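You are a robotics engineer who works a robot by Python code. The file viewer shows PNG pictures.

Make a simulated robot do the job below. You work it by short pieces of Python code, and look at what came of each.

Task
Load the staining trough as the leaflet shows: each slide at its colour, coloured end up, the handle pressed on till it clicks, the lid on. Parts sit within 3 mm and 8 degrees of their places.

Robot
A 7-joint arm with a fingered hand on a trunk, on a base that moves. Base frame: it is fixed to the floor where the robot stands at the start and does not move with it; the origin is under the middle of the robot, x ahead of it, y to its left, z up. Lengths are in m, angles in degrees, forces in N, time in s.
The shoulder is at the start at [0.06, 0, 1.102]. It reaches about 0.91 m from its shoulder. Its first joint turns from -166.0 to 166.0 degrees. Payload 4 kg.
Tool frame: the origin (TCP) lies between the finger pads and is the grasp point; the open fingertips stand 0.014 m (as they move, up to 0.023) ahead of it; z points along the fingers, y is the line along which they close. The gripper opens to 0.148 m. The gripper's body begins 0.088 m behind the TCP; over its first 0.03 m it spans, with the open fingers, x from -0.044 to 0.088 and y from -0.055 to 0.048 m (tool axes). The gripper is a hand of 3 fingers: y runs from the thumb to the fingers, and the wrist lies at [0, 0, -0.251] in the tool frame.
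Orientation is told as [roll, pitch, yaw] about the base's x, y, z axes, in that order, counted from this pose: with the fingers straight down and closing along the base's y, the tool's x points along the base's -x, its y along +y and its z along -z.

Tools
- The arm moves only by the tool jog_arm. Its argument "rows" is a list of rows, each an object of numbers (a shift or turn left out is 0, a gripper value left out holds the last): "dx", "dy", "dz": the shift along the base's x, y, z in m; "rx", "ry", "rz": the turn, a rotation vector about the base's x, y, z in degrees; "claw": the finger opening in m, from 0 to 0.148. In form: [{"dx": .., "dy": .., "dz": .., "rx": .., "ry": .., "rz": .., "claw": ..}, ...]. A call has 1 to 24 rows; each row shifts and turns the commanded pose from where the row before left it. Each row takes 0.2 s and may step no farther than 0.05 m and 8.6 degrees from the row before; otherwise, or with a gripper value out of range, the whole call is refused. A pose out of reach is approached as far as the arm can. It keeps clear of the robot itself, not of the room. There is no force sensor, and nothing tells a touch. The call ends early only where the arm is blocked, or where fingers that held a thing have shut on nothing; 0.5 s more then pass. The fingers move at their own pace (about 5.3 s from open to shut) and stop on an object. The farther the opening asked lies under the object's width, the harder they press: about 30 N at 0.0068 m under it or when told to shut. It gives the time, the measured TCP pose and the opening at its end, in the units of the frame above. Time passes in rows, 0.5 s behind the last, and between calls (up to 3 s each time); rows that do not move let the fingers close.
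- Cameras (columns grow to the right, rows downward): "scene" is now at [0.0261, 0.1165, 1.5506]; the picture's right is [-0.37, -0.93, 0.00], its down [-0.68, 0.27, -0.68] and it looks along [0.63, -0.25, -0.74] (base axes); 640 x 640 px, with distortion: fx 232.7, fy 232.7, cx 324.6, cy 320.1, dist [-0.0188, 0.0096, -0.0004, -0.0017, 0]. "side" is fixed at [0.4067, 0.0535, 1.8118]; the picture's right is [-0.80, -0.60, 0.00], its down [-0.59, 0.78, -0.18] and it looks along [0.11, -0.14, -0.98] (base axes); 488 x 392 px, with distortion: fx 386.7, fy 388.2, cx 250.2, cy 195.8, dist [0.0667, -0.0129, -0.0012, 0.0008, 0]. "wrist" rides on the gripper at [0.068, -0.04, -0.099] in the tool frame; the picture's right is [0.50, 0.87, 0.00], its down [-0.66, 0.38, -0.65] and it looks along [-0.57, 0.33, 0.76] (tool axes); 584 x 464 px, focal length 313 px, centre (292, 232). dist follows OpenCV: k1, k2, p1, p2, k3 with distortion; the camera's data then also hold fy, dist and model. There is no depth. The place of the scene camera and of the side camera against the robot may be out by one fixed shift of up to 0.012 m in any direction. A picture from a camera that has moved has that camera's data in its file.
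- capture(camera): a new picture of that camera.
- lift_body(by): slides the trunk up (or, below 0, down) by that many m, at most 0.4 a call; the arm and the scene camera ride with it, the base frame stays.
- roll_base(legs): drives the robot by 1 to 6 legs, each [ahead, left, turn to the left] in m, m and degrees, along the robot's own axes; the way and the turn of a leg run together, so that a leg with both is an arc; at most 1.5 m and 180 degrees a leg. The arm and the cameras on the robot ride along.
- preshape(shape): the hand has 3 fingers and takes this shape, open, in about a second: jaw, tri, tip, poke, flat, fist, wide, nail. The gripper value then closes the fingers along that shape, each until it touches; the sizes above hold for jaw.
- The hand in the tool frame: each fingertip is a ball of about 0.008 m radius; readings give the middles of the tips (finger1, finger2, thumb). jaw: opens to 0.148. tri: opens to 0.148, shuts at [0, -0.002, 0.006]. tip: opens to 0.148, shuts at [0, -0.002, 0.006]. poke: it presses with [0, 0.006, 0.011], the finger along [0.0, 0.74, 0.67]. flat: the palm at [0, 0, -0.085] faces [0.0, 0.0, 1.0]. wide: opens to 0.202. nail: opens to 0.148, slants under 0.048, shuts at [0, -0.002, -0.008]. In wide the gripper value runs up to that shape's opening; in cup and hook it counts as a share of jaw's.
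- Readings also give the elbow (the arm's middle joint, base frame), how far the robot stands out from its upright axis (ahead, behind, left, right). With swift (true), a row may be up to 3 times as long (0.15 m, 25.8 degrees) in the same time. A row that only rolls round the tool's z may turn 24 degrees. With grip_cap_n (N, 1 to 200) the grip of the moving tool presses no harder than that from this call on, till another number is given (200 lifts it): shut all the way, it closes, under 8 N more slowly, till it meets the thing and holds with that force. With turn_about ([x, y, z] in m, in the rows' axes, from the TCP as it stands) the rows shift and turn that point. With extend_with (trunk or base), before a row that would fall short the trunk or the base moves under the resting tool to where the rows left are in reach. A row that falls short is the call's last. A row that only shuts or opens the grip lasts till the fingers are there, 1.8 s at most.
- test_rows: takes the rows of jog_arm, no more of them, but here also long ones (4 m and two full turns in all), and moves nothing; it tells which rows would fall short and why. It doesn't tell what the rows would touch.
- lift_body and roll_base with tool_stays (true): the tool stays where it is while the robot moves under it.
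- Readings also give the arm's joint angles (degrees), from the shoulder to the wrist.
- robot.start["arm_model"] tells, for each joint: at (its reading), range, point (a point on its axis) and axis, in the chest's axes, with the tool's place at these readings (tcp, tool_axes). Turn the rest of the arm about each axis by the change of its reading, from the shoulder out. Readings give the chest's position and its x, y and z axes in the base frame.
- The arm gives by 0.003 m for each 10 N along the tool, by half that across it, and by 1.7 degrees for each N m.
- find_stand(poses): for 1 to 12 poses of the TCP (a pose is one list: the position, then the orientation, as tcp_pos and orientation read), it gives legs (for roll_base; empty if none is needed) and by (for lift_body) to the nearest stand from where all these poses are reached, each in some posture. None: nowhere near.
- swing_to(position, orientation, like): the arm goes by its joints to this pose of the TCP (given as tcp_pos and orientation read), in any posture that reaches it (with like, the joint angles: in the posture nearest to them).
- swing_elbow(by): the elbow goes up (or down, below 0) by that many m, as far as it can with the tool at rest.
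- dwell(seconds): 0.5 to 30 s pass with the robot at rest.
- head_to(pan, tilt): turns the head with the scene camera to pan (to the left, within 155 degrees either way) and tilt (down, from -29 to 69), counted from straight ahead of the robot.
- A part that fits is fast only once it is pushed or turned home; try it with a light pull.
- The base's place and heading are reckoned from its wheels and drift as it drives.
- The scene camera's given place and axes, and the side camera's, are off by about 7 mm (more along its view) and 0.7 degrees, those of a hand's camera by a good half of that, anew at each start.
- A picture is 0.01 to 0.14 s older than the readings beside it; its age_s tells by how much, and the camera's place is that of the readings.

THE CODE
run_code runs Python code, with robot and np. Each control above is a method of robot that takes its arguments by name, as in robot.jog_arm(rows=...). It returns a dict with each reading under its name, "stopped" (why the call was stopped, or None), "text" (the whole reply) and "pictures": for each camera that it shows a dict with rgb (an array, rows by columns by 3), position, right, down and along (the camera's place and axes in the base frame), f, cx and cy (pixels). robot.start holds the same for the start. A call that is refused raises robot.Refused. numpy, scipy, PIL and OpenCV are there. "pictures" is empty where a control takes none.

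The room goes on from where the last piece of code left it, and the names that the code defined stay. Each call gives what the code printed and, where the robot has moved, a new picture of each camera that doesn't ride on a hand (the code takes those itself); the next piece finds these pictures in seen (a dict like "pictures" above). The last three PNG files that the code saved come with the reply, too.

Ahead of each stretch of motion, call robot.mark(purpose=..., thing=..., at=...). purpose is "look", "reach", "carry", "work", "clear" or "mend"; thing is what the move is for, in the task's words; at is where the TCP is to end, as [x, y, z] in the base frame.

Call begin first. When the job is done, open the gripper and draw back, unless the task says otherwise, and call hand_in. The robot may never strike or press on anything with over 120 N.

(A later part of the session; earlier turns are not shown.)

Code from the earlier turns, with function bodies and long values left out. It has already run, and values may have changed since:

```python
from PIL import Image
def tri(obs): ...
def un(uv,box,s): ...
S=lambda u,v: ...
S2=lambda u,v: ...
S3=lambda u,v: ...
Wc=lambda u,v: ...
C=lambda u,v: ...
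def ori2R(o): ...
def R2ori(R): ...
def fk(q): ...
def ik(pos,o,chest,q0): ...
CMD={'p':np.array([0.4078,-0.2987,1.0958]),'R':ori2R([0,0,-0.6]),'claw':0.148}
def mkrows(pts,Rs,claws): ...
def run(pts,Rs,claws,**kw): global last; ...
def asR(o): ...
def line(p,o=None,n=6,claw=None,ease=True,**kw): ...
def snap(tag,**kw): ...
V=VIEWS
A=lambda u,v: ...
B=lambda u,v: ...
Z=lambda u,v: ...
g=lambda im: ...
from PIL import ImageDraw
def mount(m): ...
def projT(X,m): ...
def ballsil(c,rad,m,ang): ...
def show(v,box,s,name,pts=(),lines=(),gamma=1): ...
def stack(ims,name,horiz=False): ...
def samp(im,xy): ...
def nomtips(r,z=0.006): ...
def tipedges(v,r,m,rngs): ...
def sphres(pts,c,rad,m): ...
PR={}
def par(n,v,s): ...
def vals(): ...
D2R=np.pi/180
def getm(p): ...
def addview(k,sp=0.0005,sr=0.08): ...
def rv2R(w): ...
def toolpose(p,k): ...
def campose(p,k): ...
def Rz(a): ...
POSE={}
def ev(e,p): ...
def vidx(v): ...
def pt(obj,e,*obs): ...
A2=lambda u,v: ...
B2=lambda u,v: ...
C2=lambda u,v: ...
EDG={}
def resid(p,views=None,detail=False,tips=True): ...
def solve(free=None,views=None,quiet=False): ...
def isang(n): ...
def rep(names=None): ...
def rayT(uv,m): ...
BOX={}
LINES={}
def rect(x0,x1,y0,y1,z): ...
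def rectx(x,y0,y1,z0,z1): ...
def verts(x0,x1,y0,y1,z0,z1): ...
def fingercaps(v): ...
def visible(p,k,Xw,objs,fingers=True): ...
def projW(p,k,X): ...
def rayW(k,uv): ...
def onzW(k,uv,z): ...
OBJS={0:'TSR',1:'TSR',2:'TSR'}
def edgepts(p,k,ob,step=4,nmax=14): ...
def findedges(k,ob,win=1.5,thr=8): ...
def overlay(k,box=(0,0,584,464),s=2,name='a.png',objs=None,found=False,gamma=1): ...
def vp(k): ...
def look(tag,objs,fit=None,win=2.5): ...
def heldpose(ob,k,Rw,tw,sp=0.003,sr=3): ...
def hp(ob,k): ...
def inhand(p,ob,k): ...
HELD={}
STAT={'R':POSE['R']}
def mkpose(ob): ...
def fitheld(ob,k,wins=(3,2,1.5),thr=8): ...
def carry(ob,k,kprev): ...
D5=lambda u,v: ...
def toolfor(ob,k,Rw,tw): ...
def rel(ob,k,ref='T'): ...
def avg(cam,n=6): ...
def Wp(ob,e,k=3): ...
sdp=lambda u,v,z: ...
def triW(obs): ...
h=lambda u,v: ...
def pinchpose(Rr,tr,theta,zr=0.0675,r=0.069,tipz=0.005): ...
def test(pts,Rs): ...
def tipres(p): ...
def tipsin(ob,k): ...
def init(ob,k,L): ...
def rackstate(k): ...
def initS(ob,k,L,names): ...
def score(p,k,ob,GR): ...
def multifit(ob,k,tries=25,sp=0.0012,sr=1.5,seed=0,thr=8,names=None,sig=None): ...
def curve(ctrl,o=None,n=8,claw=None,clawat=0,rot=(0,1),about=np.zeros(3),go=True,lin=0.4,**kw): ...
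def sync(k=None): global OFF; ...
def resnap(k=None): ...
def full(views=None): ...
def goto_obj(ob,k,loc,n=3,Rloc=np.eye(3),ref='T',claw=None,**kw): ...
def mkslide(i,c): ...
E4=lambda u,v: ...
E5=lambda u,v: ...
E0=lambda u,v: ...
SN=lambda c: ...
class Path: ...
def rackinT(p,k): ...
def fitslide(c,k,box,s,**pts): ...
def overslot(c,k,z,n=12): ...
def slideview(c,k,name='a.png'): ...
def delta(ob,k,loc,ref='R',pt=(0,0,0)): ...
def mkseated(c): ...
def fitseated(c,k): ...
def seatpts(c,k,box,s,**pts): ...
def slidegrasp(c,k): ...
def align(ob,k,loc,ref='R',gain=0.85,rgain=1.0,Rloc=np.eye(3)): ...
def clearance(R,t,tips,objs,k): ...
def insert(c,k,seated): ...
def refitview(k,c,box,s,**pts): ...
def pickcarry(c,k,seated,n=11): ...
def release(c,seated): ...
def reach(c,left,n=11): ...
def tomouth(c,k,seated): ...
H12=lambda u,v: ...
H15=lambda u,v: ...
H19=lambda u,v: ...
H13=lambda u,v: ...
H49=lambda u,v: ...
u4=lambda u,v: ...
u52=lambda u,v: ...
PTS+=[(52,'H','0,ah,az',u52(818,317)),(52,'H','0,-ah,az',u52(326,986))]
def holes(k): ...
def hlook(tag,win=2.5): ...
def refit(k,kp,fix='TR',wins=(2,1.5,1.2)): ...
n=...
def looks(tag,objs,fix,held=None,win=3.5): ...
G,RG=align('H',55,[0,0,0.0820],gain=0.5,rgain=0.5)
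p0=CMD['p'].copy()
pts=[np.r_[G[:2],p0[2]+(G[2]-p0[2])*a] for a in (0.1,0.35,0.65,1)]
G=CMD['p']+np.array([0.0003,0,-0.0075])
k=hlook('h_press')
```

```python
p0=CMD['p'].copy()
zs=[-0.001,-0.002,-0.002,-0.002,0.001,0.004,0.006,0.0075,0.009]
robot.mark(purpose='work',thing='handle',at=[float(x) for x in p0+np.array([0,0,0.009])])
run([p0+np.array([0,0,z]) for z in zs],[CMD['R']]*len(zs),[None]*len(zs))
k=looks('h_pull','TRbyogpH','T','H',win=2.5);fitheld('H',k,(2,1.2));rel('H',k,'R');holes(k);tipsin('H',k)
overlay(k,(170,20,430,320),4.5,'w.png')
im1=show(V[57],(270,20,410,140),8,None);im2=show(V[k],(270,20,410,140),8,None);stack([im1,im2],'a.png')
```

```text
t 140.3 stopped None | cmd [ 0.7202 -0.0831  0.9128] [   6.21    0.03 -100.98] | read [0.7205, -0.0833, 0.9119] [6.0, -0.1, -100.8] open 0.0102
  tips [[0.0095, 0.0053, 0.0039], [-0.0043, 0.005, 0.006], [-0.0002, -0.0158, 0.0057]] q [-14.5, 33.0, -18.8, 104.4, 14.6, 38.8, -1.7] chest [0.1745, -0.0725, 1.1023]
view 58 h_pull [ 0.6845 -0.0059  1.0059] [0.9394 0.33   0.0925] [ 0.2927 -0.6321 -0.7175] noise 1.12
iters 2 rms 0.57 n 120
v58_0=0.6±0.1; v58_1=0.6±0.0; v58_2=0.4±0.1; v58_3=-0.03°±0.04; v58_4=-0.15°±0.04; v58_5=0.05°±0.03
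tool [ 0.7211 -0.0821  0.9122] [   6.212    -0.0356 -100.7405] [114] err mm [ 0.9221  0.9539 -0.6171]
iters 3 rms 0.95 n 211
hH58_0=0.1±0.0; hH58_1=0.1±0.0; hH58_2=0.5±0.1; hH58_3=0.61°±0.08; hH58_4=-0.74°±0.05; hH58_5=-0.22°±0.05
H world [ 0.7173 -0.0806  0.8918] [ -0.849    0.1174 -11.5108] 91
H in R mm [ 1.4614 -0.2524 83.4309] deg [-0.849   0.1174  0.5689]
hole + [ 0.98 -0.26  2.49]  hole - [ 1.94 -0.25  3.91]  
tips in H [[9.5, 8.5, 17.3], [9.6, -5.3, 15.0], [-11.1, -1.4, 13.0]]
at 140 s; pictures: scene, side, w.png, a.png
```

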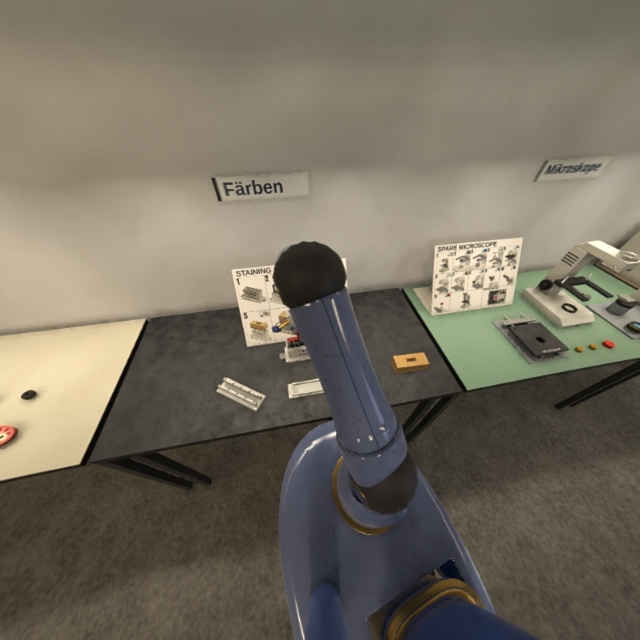

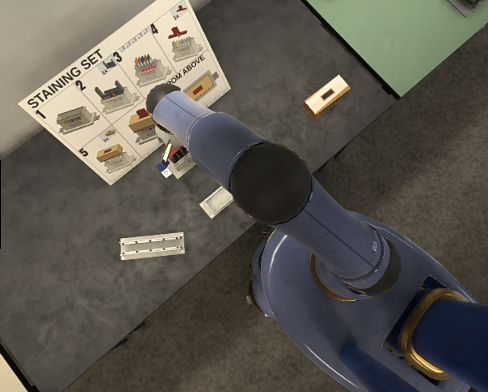

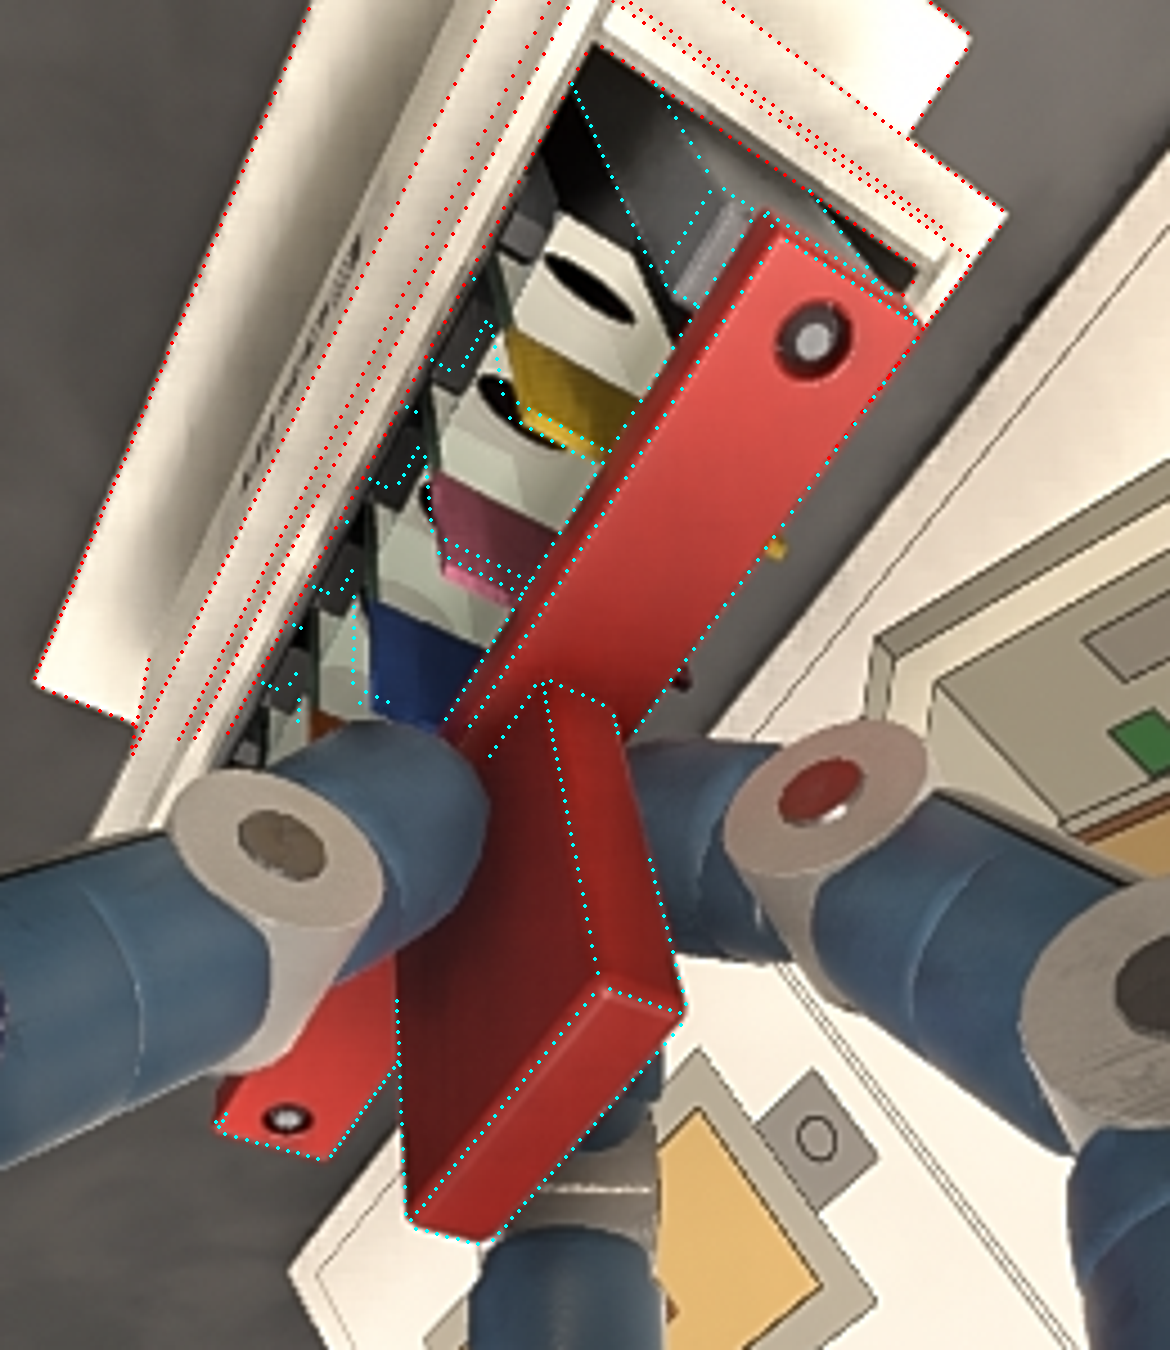

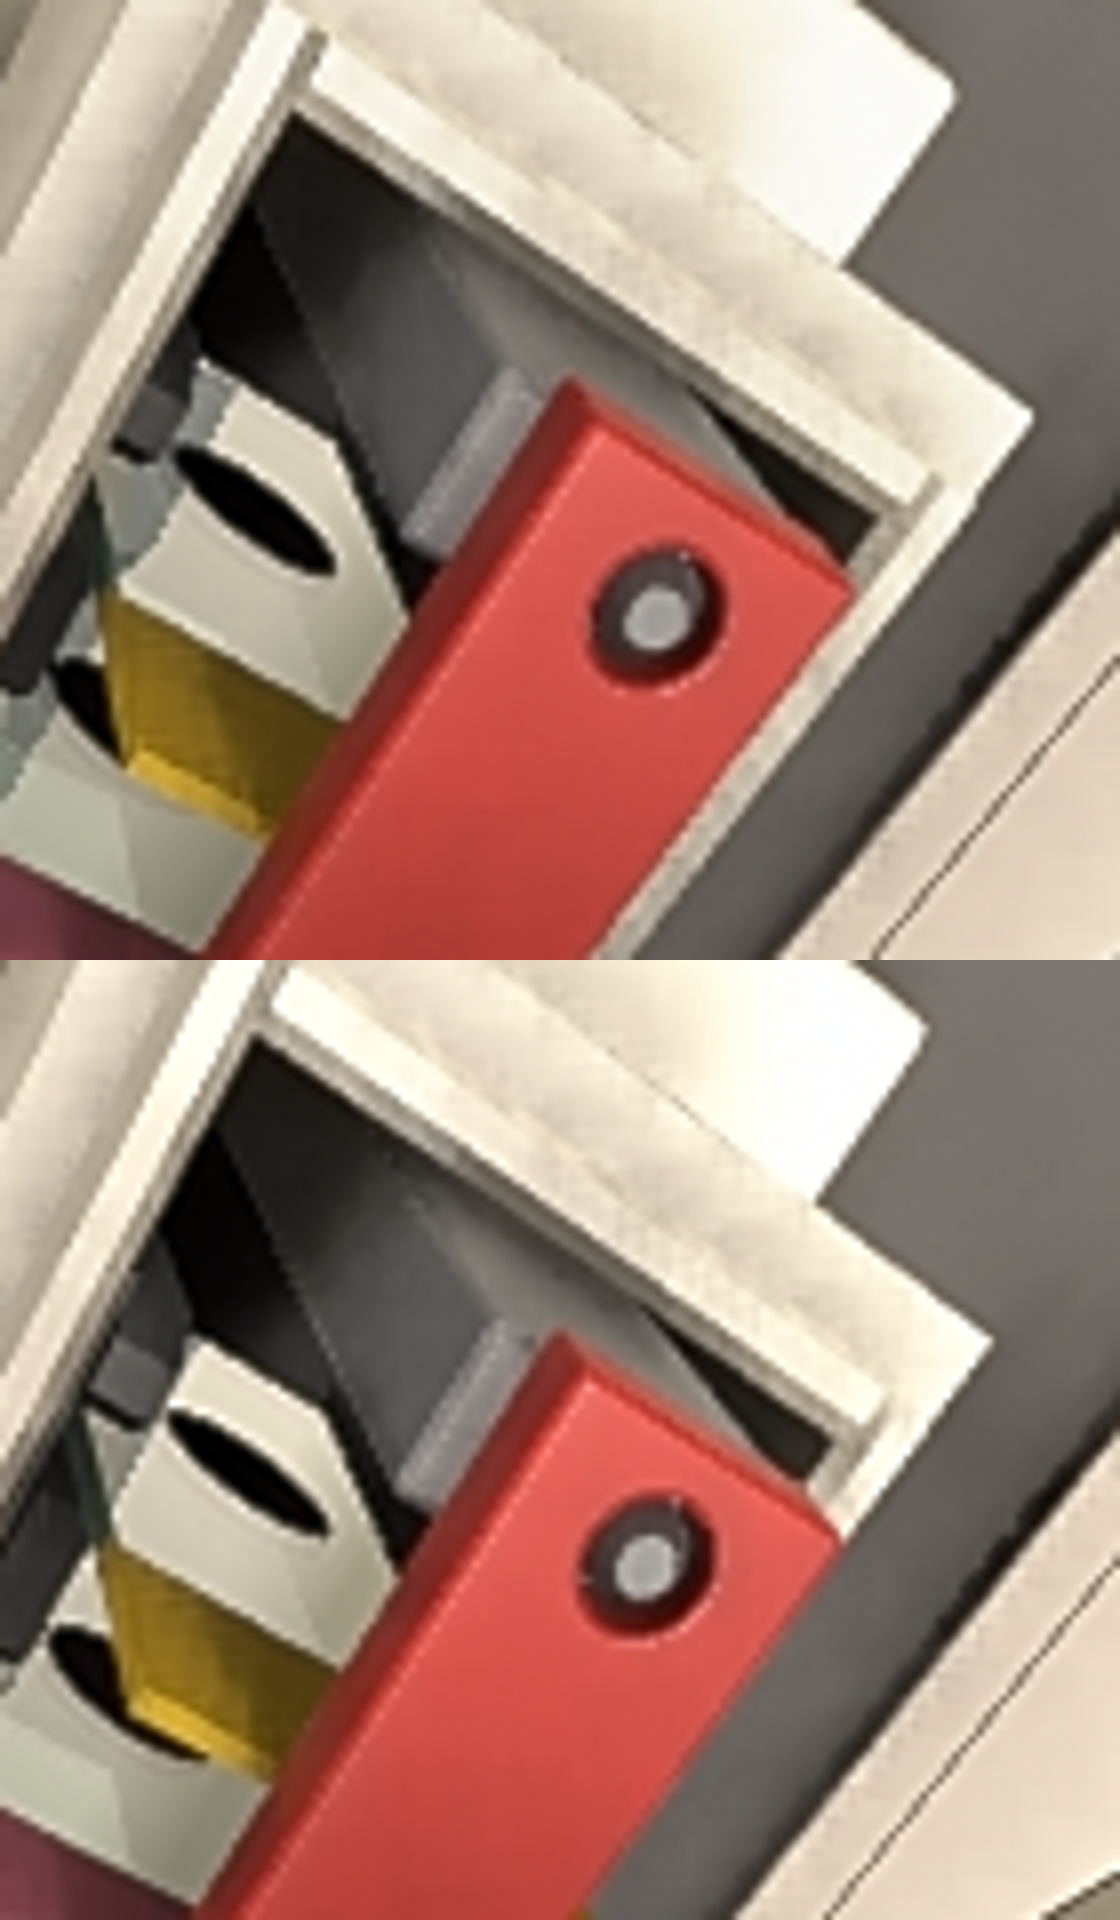

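```python
p=vals()
C=np.array([0.513,-0.426,0.816])
ims=[];LB={}
for k in range(len(V)):
    if f'v{k}_0' not in p: continue
    Rc,tc=campose(p,k);x=Rc@(C-tc)
    if x[2]<=0: continue
    u=projW(p,k,[C])[0]
    if 10<u[0]<574 and 10<u[1]<454:
        print(k,u.round(),np.linalg.norm(x).round(3),tc.round(3));LB[k]=u
rows=[];ks=list(LB)
for i in range(0,len(ks),6):
    r=Image.new('RGB',(6*240,240))
    for j,k in enumerate(ks[i:i+6]):
        u=LB[k].round().astype(int);hw=80 if k==0 else 40
        im=show(V[k],(u[0]-hw,u[1]-hw,u[0]+hw,u[1]+hw),120/hw,None);ImageDraw.Draw(im).text((3,3),str(k),fill='red');r.paste(im,(240*j,0))
    rows.append(r)
stack(rows,'a.png')
show(V[0],(55,5,225,160),7,'b.png')
```

```text
0 [146.  86.] 0.42 [ 0.339 -0.336  1.188]
11 [ 11. 369.] 0.282 [ 0.464 -0.201  0.978]
13 [110. 227.] 0.344 [ 0.476 -0.104  0.931]
16 [307. 412.] 0.541 [ 0.767 -0.02   1.068]
17 [312. 417.] 0.533 [ 0.764 -0.023  1.059]
18 [314. 424.] 0.528 [ 0.763 -0.024  1.05 ]
49 [140. 281.] 0.257 [ 0.702 -0.334  0.963]
50 [112. 345.] 0.231 [ 0.701 -0.333  0.914]
51 [114. 347.] 0.231 [ 0.7   -0.331  0.912]
52 [ 18. 335.] 0.499 [ 0.685 -0.     1.013]
55 [ 12. 353.] 0.491 [ 0.683 -0.005  1.003]
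at 140 s; pictures: a.png, b.png
```

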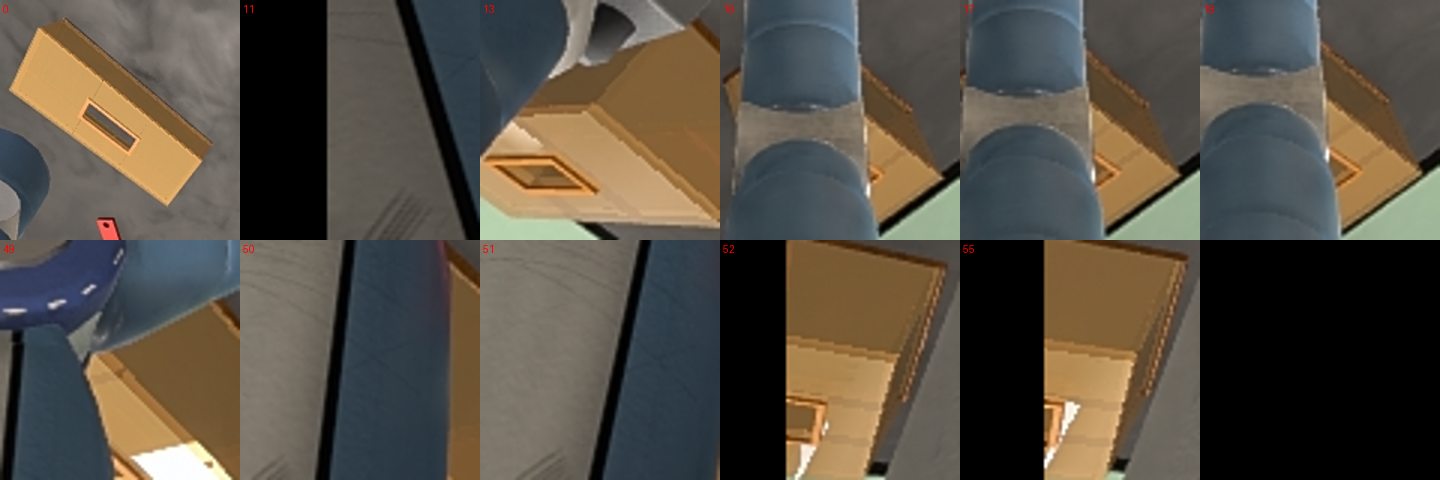

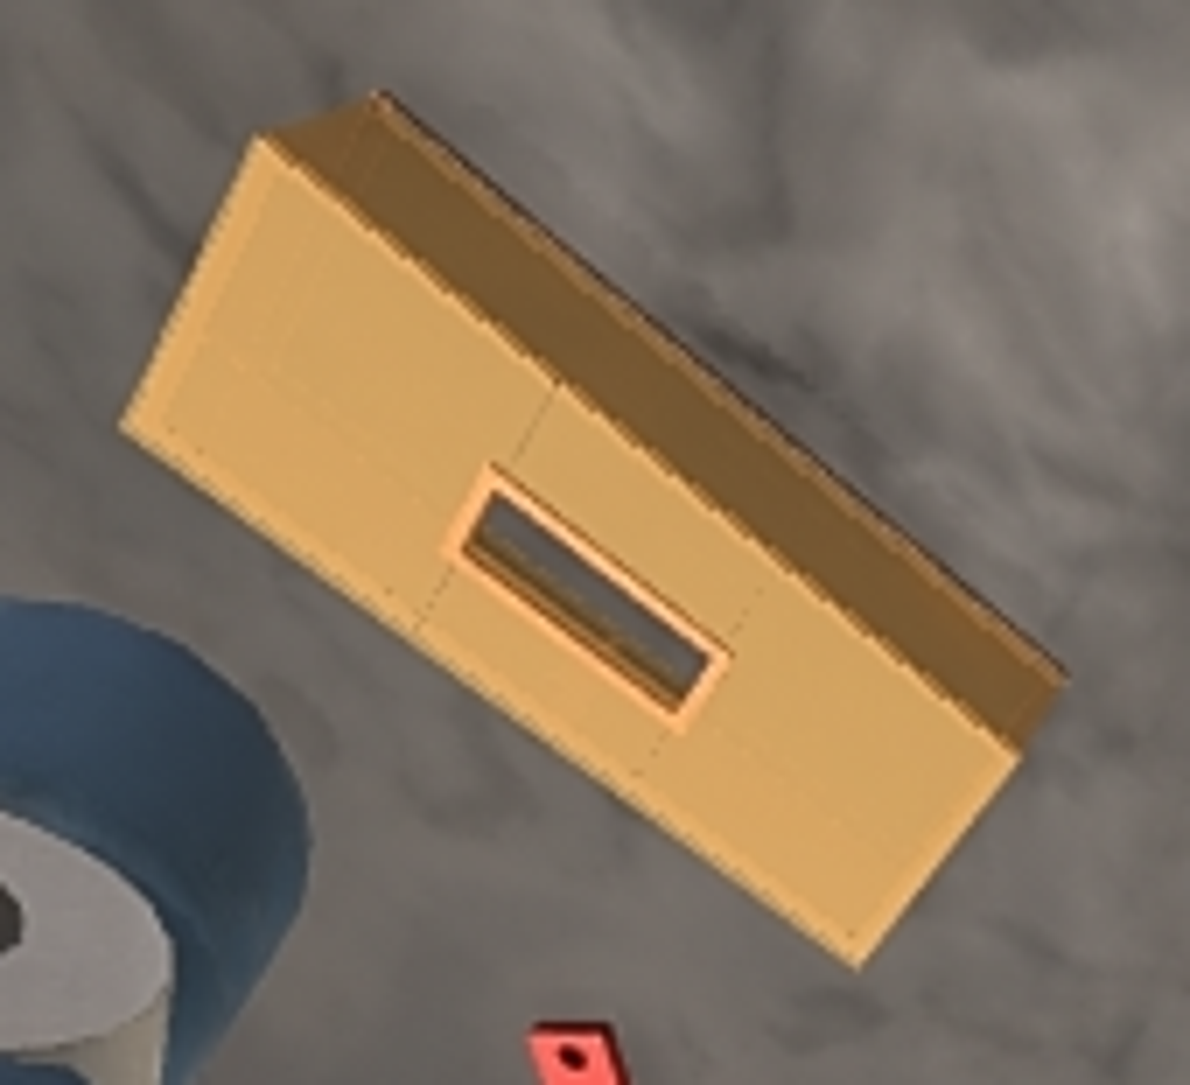

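```python
par('D_x',0.513,0.02);par('D_y',-0.426,0.02);par('D_a',-15*D2R,0.2)
par('dx',0.025,0.003);par('dy',0.0605,0.003);par('dz',0.036,0.005);par('de',0.0004,0.0003);par('ux',0.0055,0.002);par('uy',0.0165,0.002);par('uw',0.002,0.001)
BOX['D']=['-dx,dx,-dy,dy,0,dz']
LINES['D']=rect('-dx','dx','-dy','dy','dz')+rect('-dx-de','dx+de','-dy-de','dy+de','0')+verts('-dx','dx','-dy','dy','0.002','dz')+rect('-ux','ux','-uy','uy','dz+.0004')
STAT['D']=lambda p,k:(Rz(p['D_a']),np.array([p['D_x'],p['D_y'],p['zt']]));POSE['D']=mkpose('D')
p=vals()
for e in ['dx,dy,dz','-dx,dy,dz','dx,-dy,dz','-dx,-dy,dz']: print(e,((projW(p,0,[Wp('D',e,0)])[0]+0.5-(55,5))*7).round())
print(OBJS[0],OBJS[13],OBJS[49])
ims=[]
for k,box in [(13,(40,150,220,290)),(49,(90,180,270,400)),(50,(100,230,280,450)),(16,(260,370,380,464)),(52,(0,280,80,420))]:
    OBJS[k]=OBJS[k]+'D' if isinstance(OBJS[k],str) else list(OBJS[k])+['D']
    ims.append(overlay(k,box,4,None,objs='D'))
stack(ims[:3],'a.png',True);stack(ims[3:],'b.png',True)
```

```text
dx,dy,dz [858. 976.]
-dx,dy,dz [1020.  766.]
dx,-dy,dz [124. 440.]
-dx,-dy,dz [258. 148.]
TSRKbyogp TSR TSH
at 140 s; pictures: b.png
```

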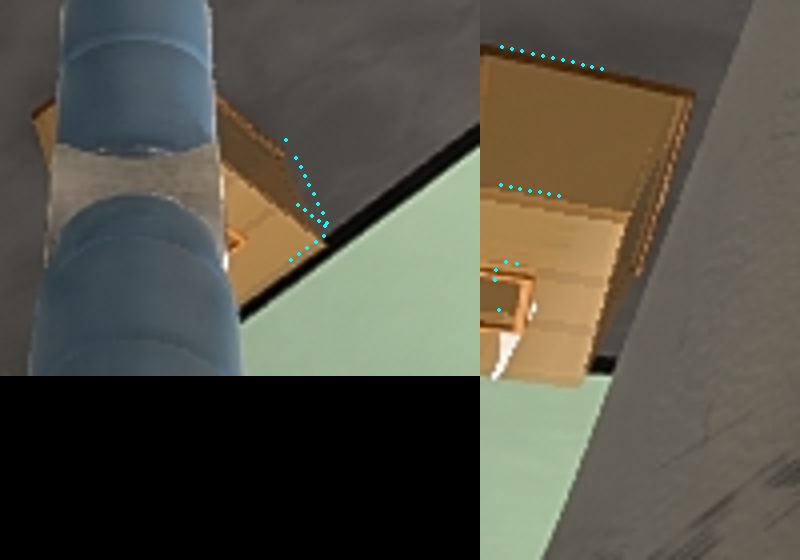

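```python
n0=len(PTS);b0=(55,5)
for e,uv in [('dx,dy,dz',(859,972)),('-dx,dy,dz',(1023,759)),('dx,-dy,dz',(116,426)),('-dx,-dy,dz',(257,132)),('-dx-de,-dy-de,0',(378,88)),('-dx-de,dy+de,0',(1072,678)),
             ('-ux,-uy,dz+.0004',(496,487)),('-ux,uy,dz+.0004',(714,659)),('ux,uy,dz+.0004',(677,715)),('ux,-uy,dz+.0004',(460,549))]:
    PTS.append((0,'D',e,un(uv,b0,7)))
b52=(0,280)
for e,uv in [('dx+de,dy+de,0',(696-480,91)),('dx,-dy,dz',(581-480,387)),('dx,dy,dz',(626-480,222))]:
    PTS.append((52,'D',e,un(uv,b52,4)))
DN=['D_x','D_y','D_a','dx','dy','dz','ux','uy']
solve(DN,[0,52]);rep(DN)
for t,r in resid(vals(),[0,52],detail=True):
    if t[1]=='D': print(t,(r*0.4).round(1))
ims=[]
for k,box in [(13,(40,150,220,290)),(49,(90,180,270,400))]:
    ims.append(overlay(k,box,4,None,objs='D'))
stack(ims,'c.png',True)
show(seen['side'],(285,60,370,130),12,'d.png')
```

```text
iters 5 rms 1.336 n 649
D_x=510.0±0.1; D_y=-425.5±0.1; D_a=-15.08°±0.14; dx=24.4±0.2; dy=60.4±0.2; dz=39.8±0.3; ux=5.9±0.3; uy=17.5±0.2
(0, 'D', 'dx,dy,dz') [ 0.3 -0.3]
(0, 'D', '-dx,dy,dz') [-0.3  0.5]
(0, 'D', 'dx,-dy,dz') [ 0.4 -0.2]
(0, 'D', '-dx,-dy,dz') [-0.9  0.5]
(0, 'D', '-dx-de,-dy-de,0') [ 0.2 -0. ]
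(0, 'D', '-dx-de,dy+de,0') [ 0.3 -0.3]
(0, 'D', '-ux,-uy,dz+.0004') [ 0.1 -0.2]
(0, 'D', '-ux,uy,dz+.0004') [ 0.2 -0.4]
(0, 'D', 'ux,uy,dz+.0004') [ 0.2 -0.4]
(0, 'D', 'ux,-uy,dz+.0004') [ 0.3 -0.3]
(52, 'D', 'dx+de,dy+de,0') [ 0.7 -0. ]
(52, 'D', 'dx,-dy,dz') [0.3 0.6]
(52, 'D', 'dx,dy,dz') [0.3 0.4]
at 140 s; pictures: c.png, d.png
```

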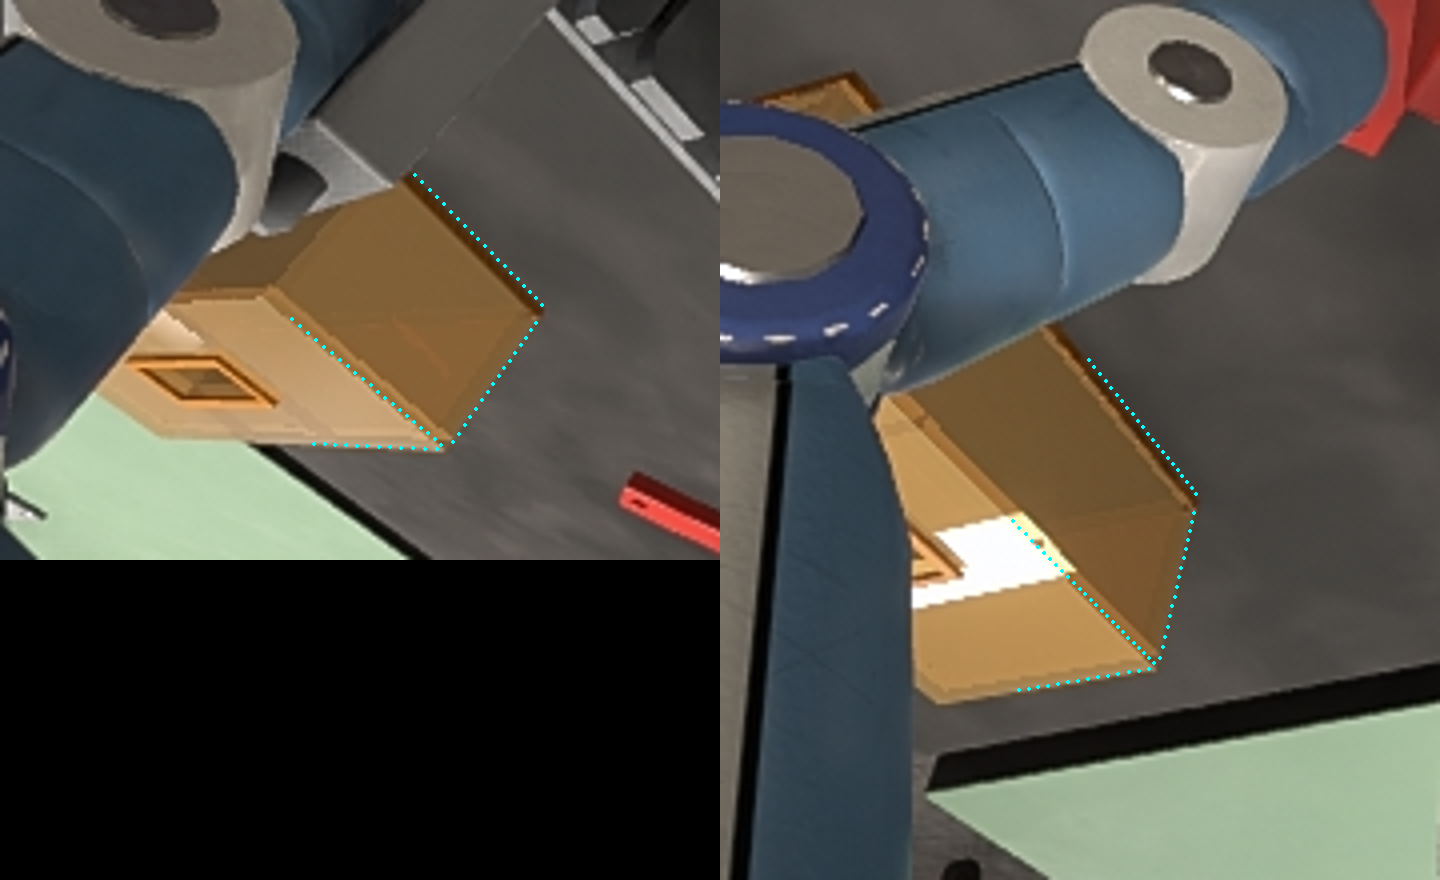

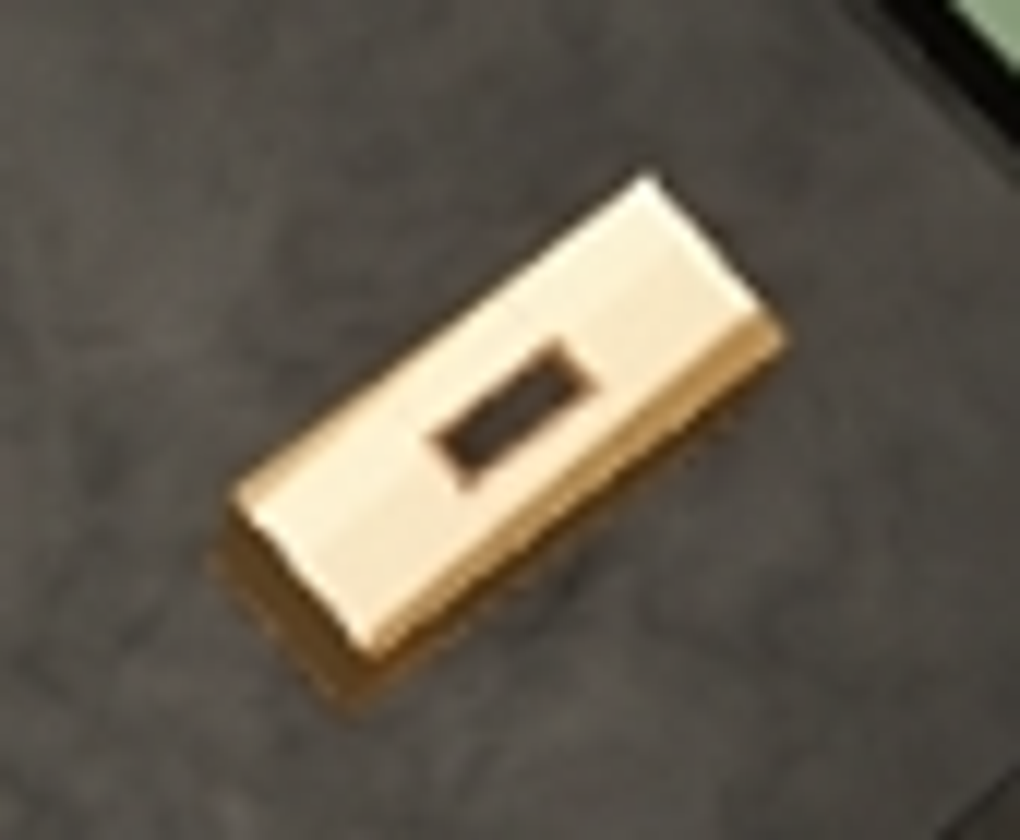

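```python
robot.mark(purpose='work',thing='handle',at=[0.7202,-0.0831,0.9083])
Path().steps([(0,0,-0.0015),(0,0,-0.003),(0,0,-0.0046)]).go()
robot.mark(purpose='clear',thing='handle',at=[0.717,-0.085,0.968])
P=Path().hold(1,0.032).steps([(0,0,0.004),(0,0,0.012),(-0.001,0,0.024)],claw=0.092).steps([(-0.001,0,0.014),(-0.002,-0.001,0.027),(-0.003,-0.002,0.036)])
P.go()
k=looks('h_rel','TRbyogpH','T',None,win=3)
Rr,tr=POSE['R'](vals(),k);heldpose('H',k,Rr,tr+Rr@np.array([0,0,0.080]))
fitheld('H',k);rel('H',k,'R');rel('H',k,'T');holes(k)
overlay(k,(200,0,420,260),5,'w.png',objs='TH')
```

```text
t 141.1 stopped None | cmd [ 0.7202 -0.0831  0.9082] [   6.21    0.03 -100.98] | read [0.72, -0.0839, 0.9084] [6.2, -0.1, -100.8] open 0.0102
  tips [[0.0095, 0.0053, 0.0039], [-0.0043, 0.005, 0.006], [-0.0002, -0.0158, 0.0057]] q [-14.3, 33.3, -18.6, 104.7, 14.8, 38.1, -1.9] chest [0.1744, -0.0725, 1.1024]
t 143.8 stopped None | cmd [ 0.7162 -0.0851  0.9682] [   6.21    0.03 -100.98] | read [0.7159, -0.0849, 0.9679] [6.2, -0.1, -100.7] open 0.0912
  tips [[0.047, 0.0267, 0.0061], [-0.0463, 0.0276, 0.0055], [-0.0006, -0.0542, 0.0061]] q [-17.7, 27.0, -22.9, 103.0, 12.9, 46.4, -0.7] chest [0.1746, -0.0725, 1.102]
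view 59 h_rel [ 0.6804 -0.0093  1.0628] [0.9386 0.3325 0.0912] [ 0.2937 -0.6327 -0.7166] noise 1.46
iters 2 rms 1.044 n 159
v59_0=-0.3±0.1; v59_1=1.5±0.1; v59_2=0.5±0.1; v59_3=0.03°±0.05; v59_4=-0.13°±0.05; v59_5=0.03°±0.03
tool [ 0.716  -0.0838  0.9688] [   6.269    -0.0339 -100.6429] [153] err mm [-0.1455  1.2744  0.5469]
iters 3 rms 1.202 n 271
hH59_0=-0.5±0.1; hH59_1=0.2±0.1; hH59_2=-1.4±0.1; hH59_3=-0.36°±0.07; hH59_4=0.59°±0.09; hH59_5=-0.73°±0.05
H world [ 0.7165 -0.0799  0.8898] [  0.5148  -0.3512 -11.2906] 112
H in R mm [ 0.5156  0.1976 81.4807] deg [ 0.5148 -0.3512  0.7891]
H in T mm [-0.1272  0.6631 90.4393] deg [ 0.5148 -0.3512  0.9884]
hole + [-0.15  0.19  1.68]  hole - [1.18 0.2  0.82]
at 144 s; pictures: scene, side, w.png
```

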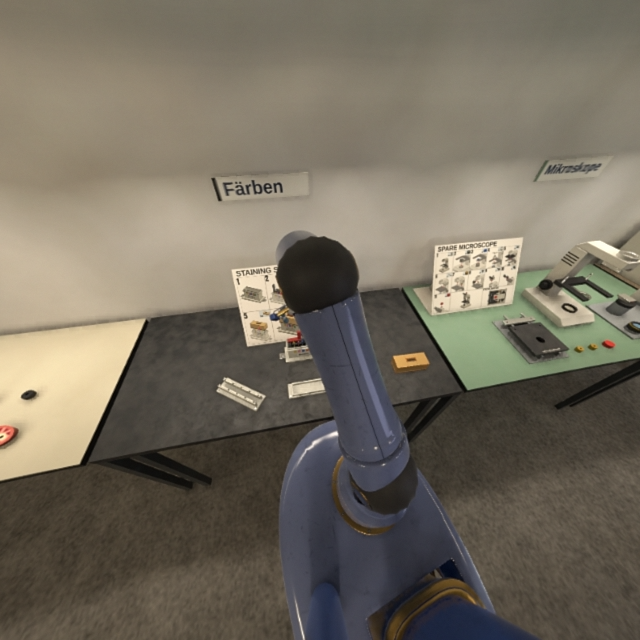

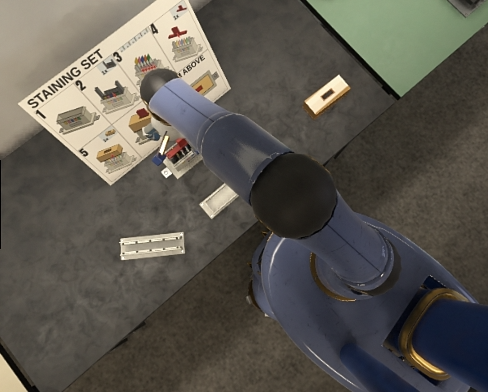

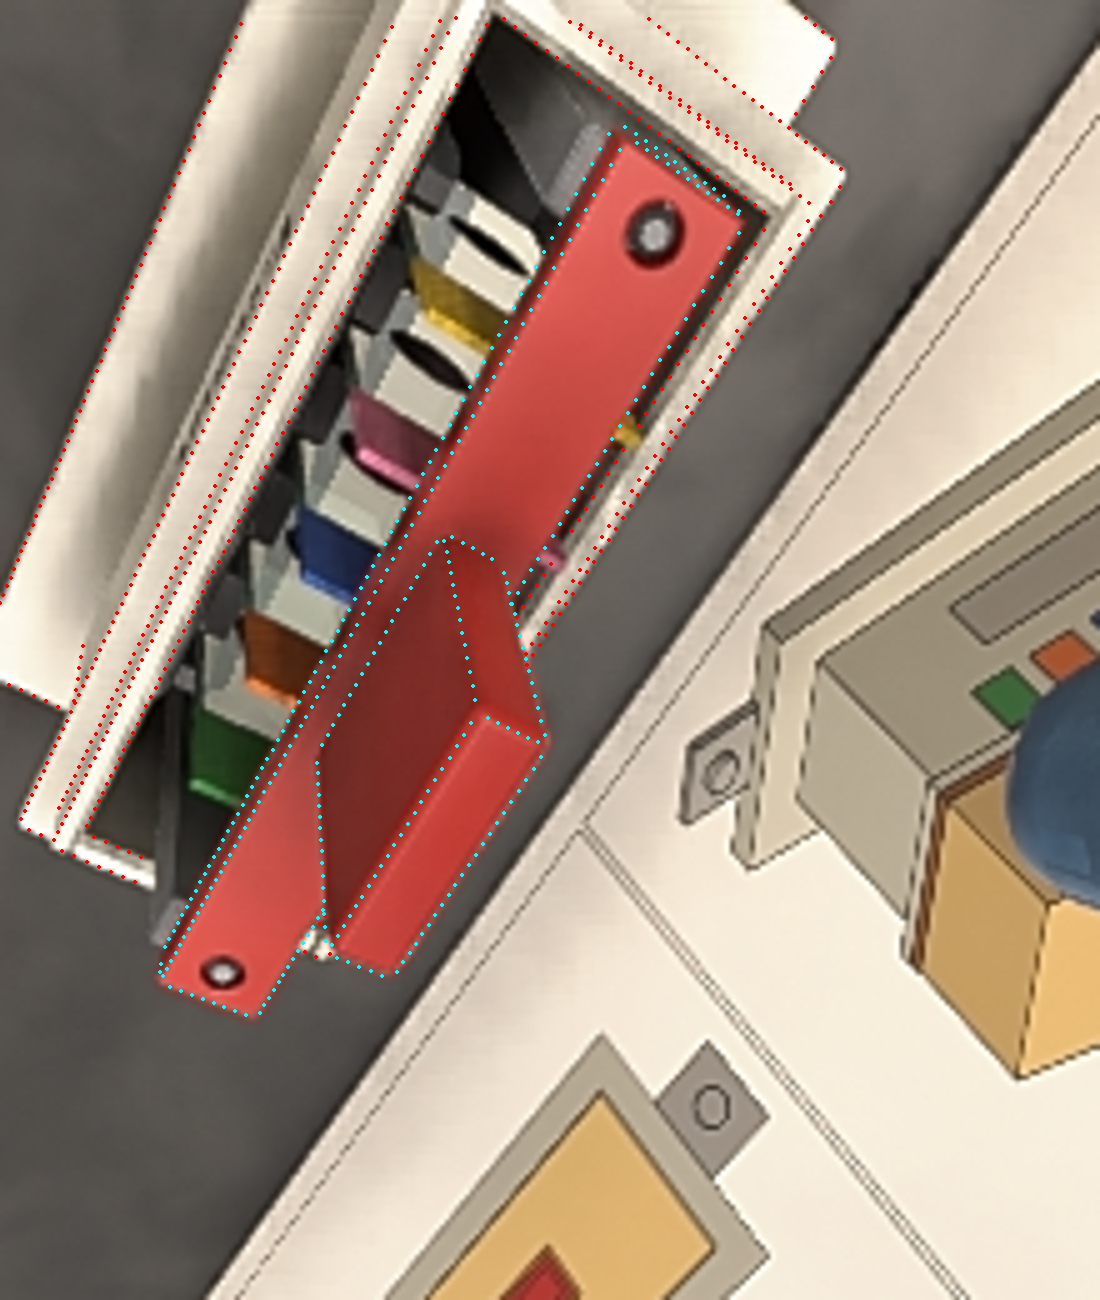

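```python
oldH=STAT['H']
def Hstat(p,k):
    if k<59: return oldH(p,k)
    R,t=POSE['R'](p,k);return R,t+R@np.array([0,0,p['ph']])
STAT['H']=Hstat
HELD.pop(('H',59));k=59
WN=['W_x','W_y','W_a','W_z'];Wold=[PR[n][0] for n in WN]
PR['W_x'][0]=-0.0001;PR['W_a'][0]=0.012
for w in (2,1.5,1.2):
    n=[findedges(k,o,w) for o in 'TRH'];solve(WN+vp(k),[k])
rep(WN+vp(k));print(n)
overlay(k,(200,0,380,220),6,'w.png',objs='RHybogp')
show(V[k],(300,60,584,464),3,'a.png')
RGl=ori2R([0,0,-105.1]);Dc=np.array([PR['D_x'][0],PR['D_y'][0],0.7994])
GH=Dc+RGl@np.array([0,0.0103,0])+np.array([0,0,0.075]);print(GH)
pts,Rs,cl=curve([(0.69,-0.15,0.985),(0.53,-0.41,0.96),GH],RGl,12,go=False)
rows=mkrows(pts+[GH-np.array([0,0,0.045])],Rs+[RGl],cl+[None]);print([round(np.linalg.norm([r['dx'],r['dy'],r['dz']]),3) for r in rows])
print(robot.test_rows(rows=rows)['text'])
```

```text
iters 5 rms 1.416 n 342
iters 4 rms 1.201 n 341
iters 4 rms 0.971 n 332
W_x=-0.0±0.0; W_y=0.2±0.0; W_a=0.81°±0.04; W_z=9.6±0.2; v59_0=-0.6±0.1; v59_1=1.8±0.1; v59_2=0.5±0.1; v59_3=-0.13°±0.04; v59_4=-0.29°±0.03; v59_5=-0.05°±0.03
[138, 74, 110]
[ 0.5199 -0.4281  0.8744]
[np.float64(0.011), np.float64(0.02), np.float64(0.032), np.float64(0.044), np.float64(0.053), np.float64(0.057), np.float64(0.056), np.float64(0.05), np.float64(0.04), np.float64(0.029), np.float64(0.019), np.float64(0.012), np.float64(0.045)]
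every row is in reach
fingertips at the last pose, as now bent (base frame): [[0.557, -0.39, 0.823], [0.533, -0.481, 0.823], [0.467, -0.414, 0.823]]
at 144 s; pictures: scene, side, w.png, a.png
```

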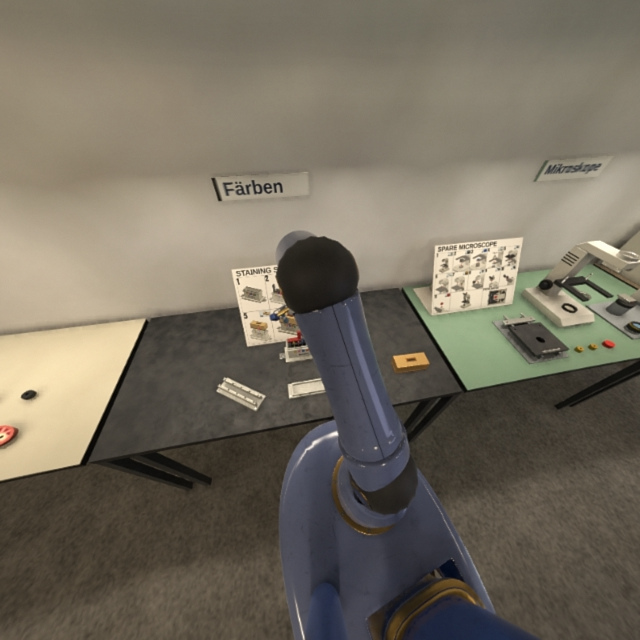

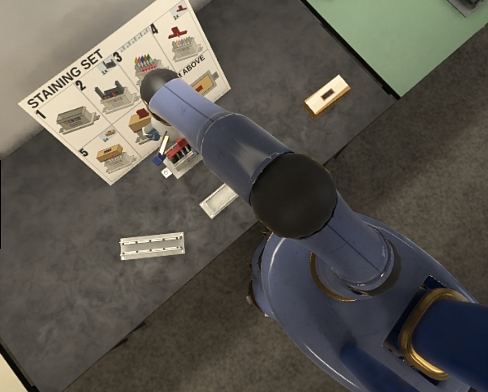

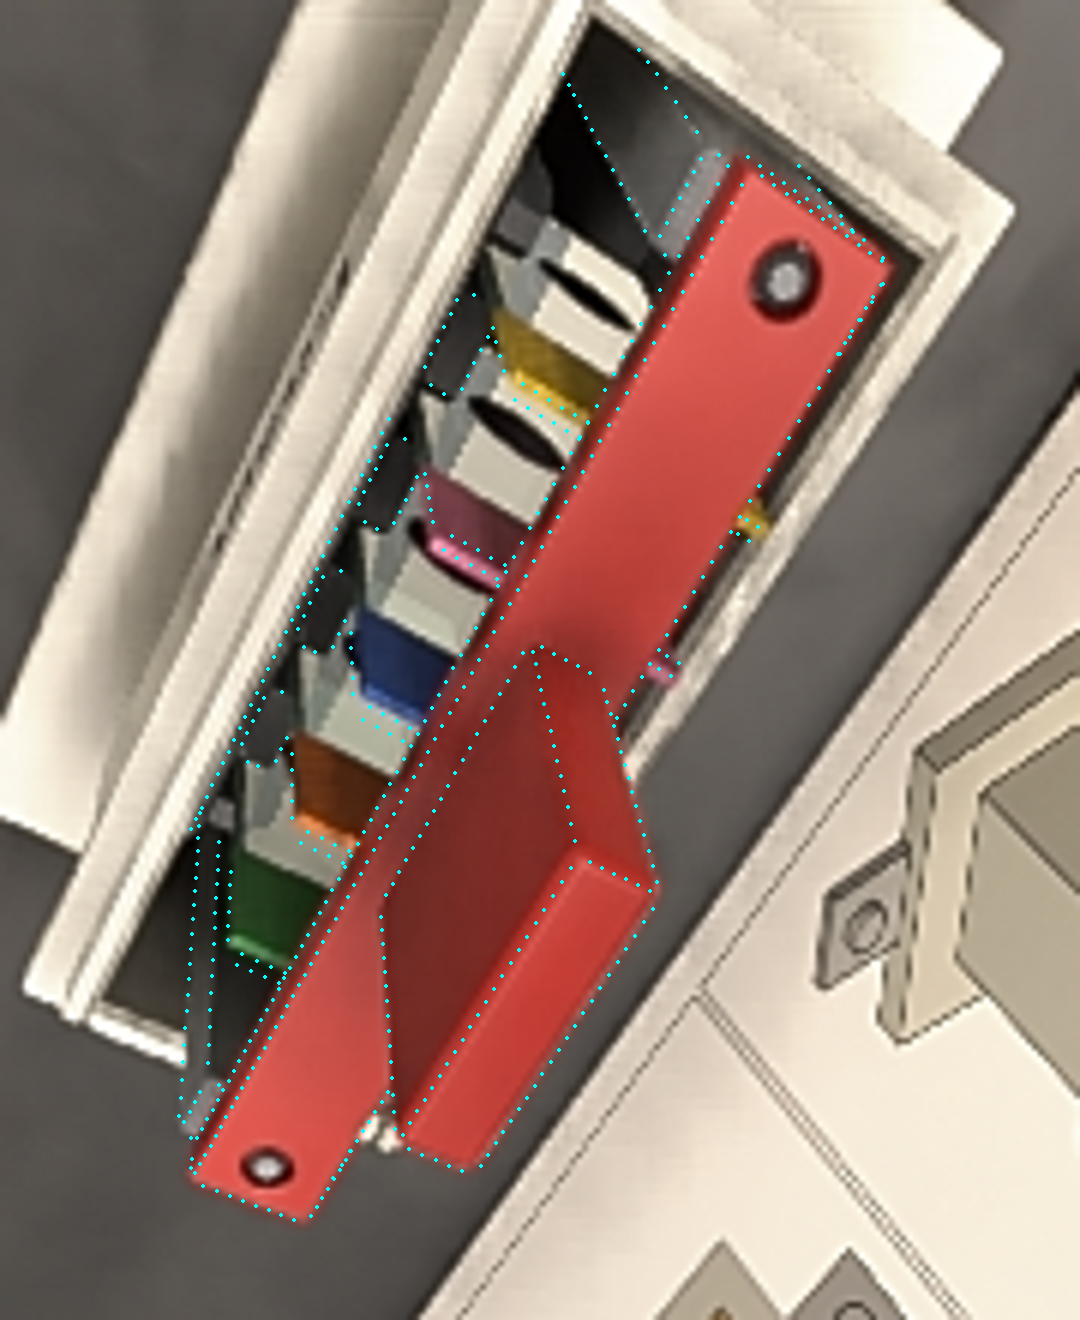

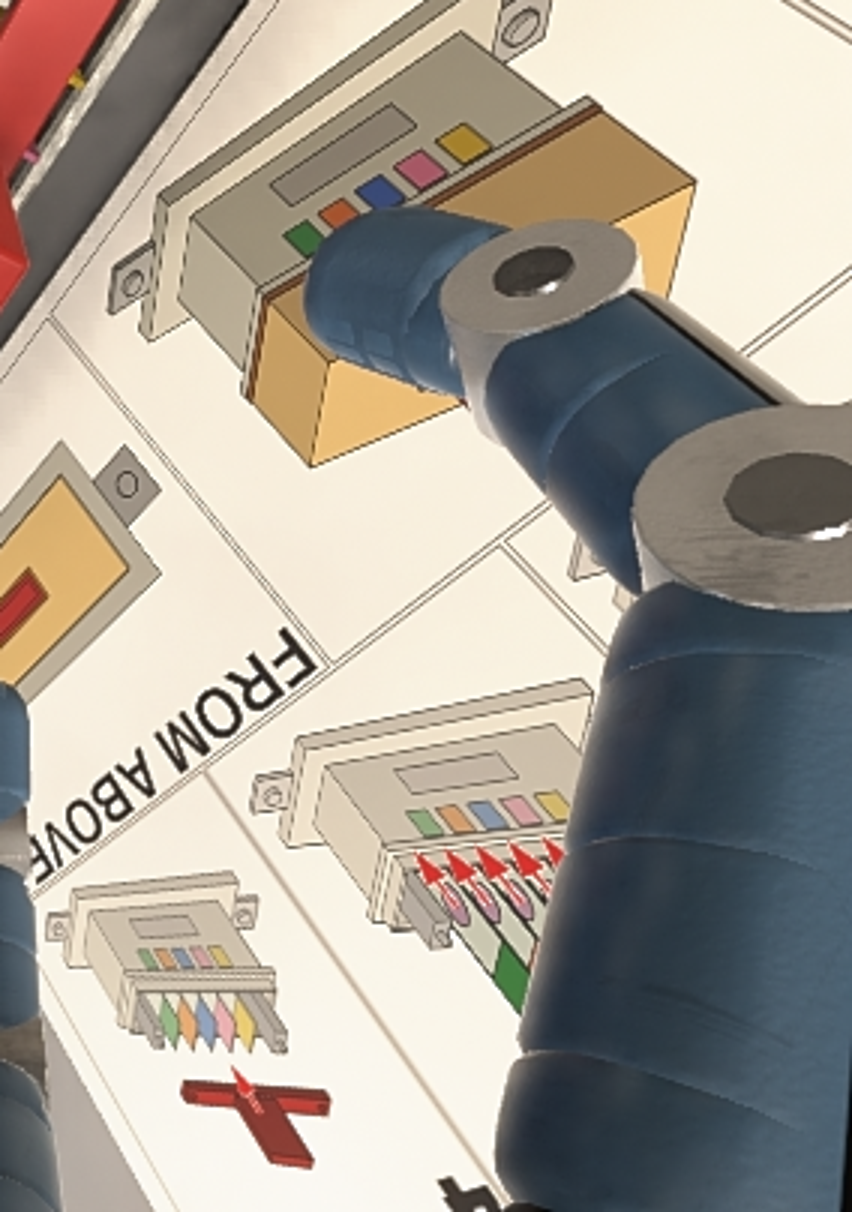

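```python
robot.mark(purpose='reach',thing='lid',at=[0.520,-0.428,0.830])
curve([(0.68,-0.17,0.985),(0.535,-0.40,0.96),GH],RGl,14)
k=looks('lid_hover','D','',None)
for w in (4,2.5,1.5):
    n=findedges(k,'D',w);solve(['D_x','D_y','D_a'],[k])
rep(['D_x','D_y','D_a']);print(n);tipsin('D',k)
overlay(k,(0,0,584,464),2,'w.png')
```

```text
t 147.2 stopped None | cmd [ 0.5199 -0.4281  0.8744] [   0.     0.  -105.1] | read [0.519, -0.4272, 0.8744] [-0.3, -0.1, -104.8] open 0.0912
  tips [[0.047, 0.0267, 0.0061], [-0.0463, 0.0276, 0.0055], [-0.0006, -0.0542, 0.0061]] q [31.4, 37.8, -24.9, 106.1, 22.6, 41.2, -54.8] chest [0.1751, -0.0711, 1.1003]
view 60 lid_hover [ 0.4988 -0.3517  0.9735] [ 0.9645  0.2639 -0.0048] [ 0.1686 -0.6301 -0.758 ] noise 1.22
iters 1 rms 0.0 n 6
v60_0=-0.4±0.5; v60_1=1.2±0.5; v60_2=0.4±0.5; v60_3=-0.09°±0.08; v60_4=-0.20°±0.08; v60_5=-0.04°±0.08
tool [ 0.5186 -0.4262  0.8747] [  -0.0857   -0.0919 -104.7858] [] err mm [-1.2842  1.9695  0.3387]
iters 6 rms 2.374 n 136
iters 6 rms 2.029 n 138
iters 4 rms 1.738 n 134
D_x=509.0±0.0; D_y=-425.4±0.0; D_a=-15.33°±0.04
131
tips in D [[35.7, 49.0, 69.2], [37.5, -44.3, 69.9], [-44.7, 0.7, 69.4]]
at 147 s; pictures: scene, side, w.png
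```

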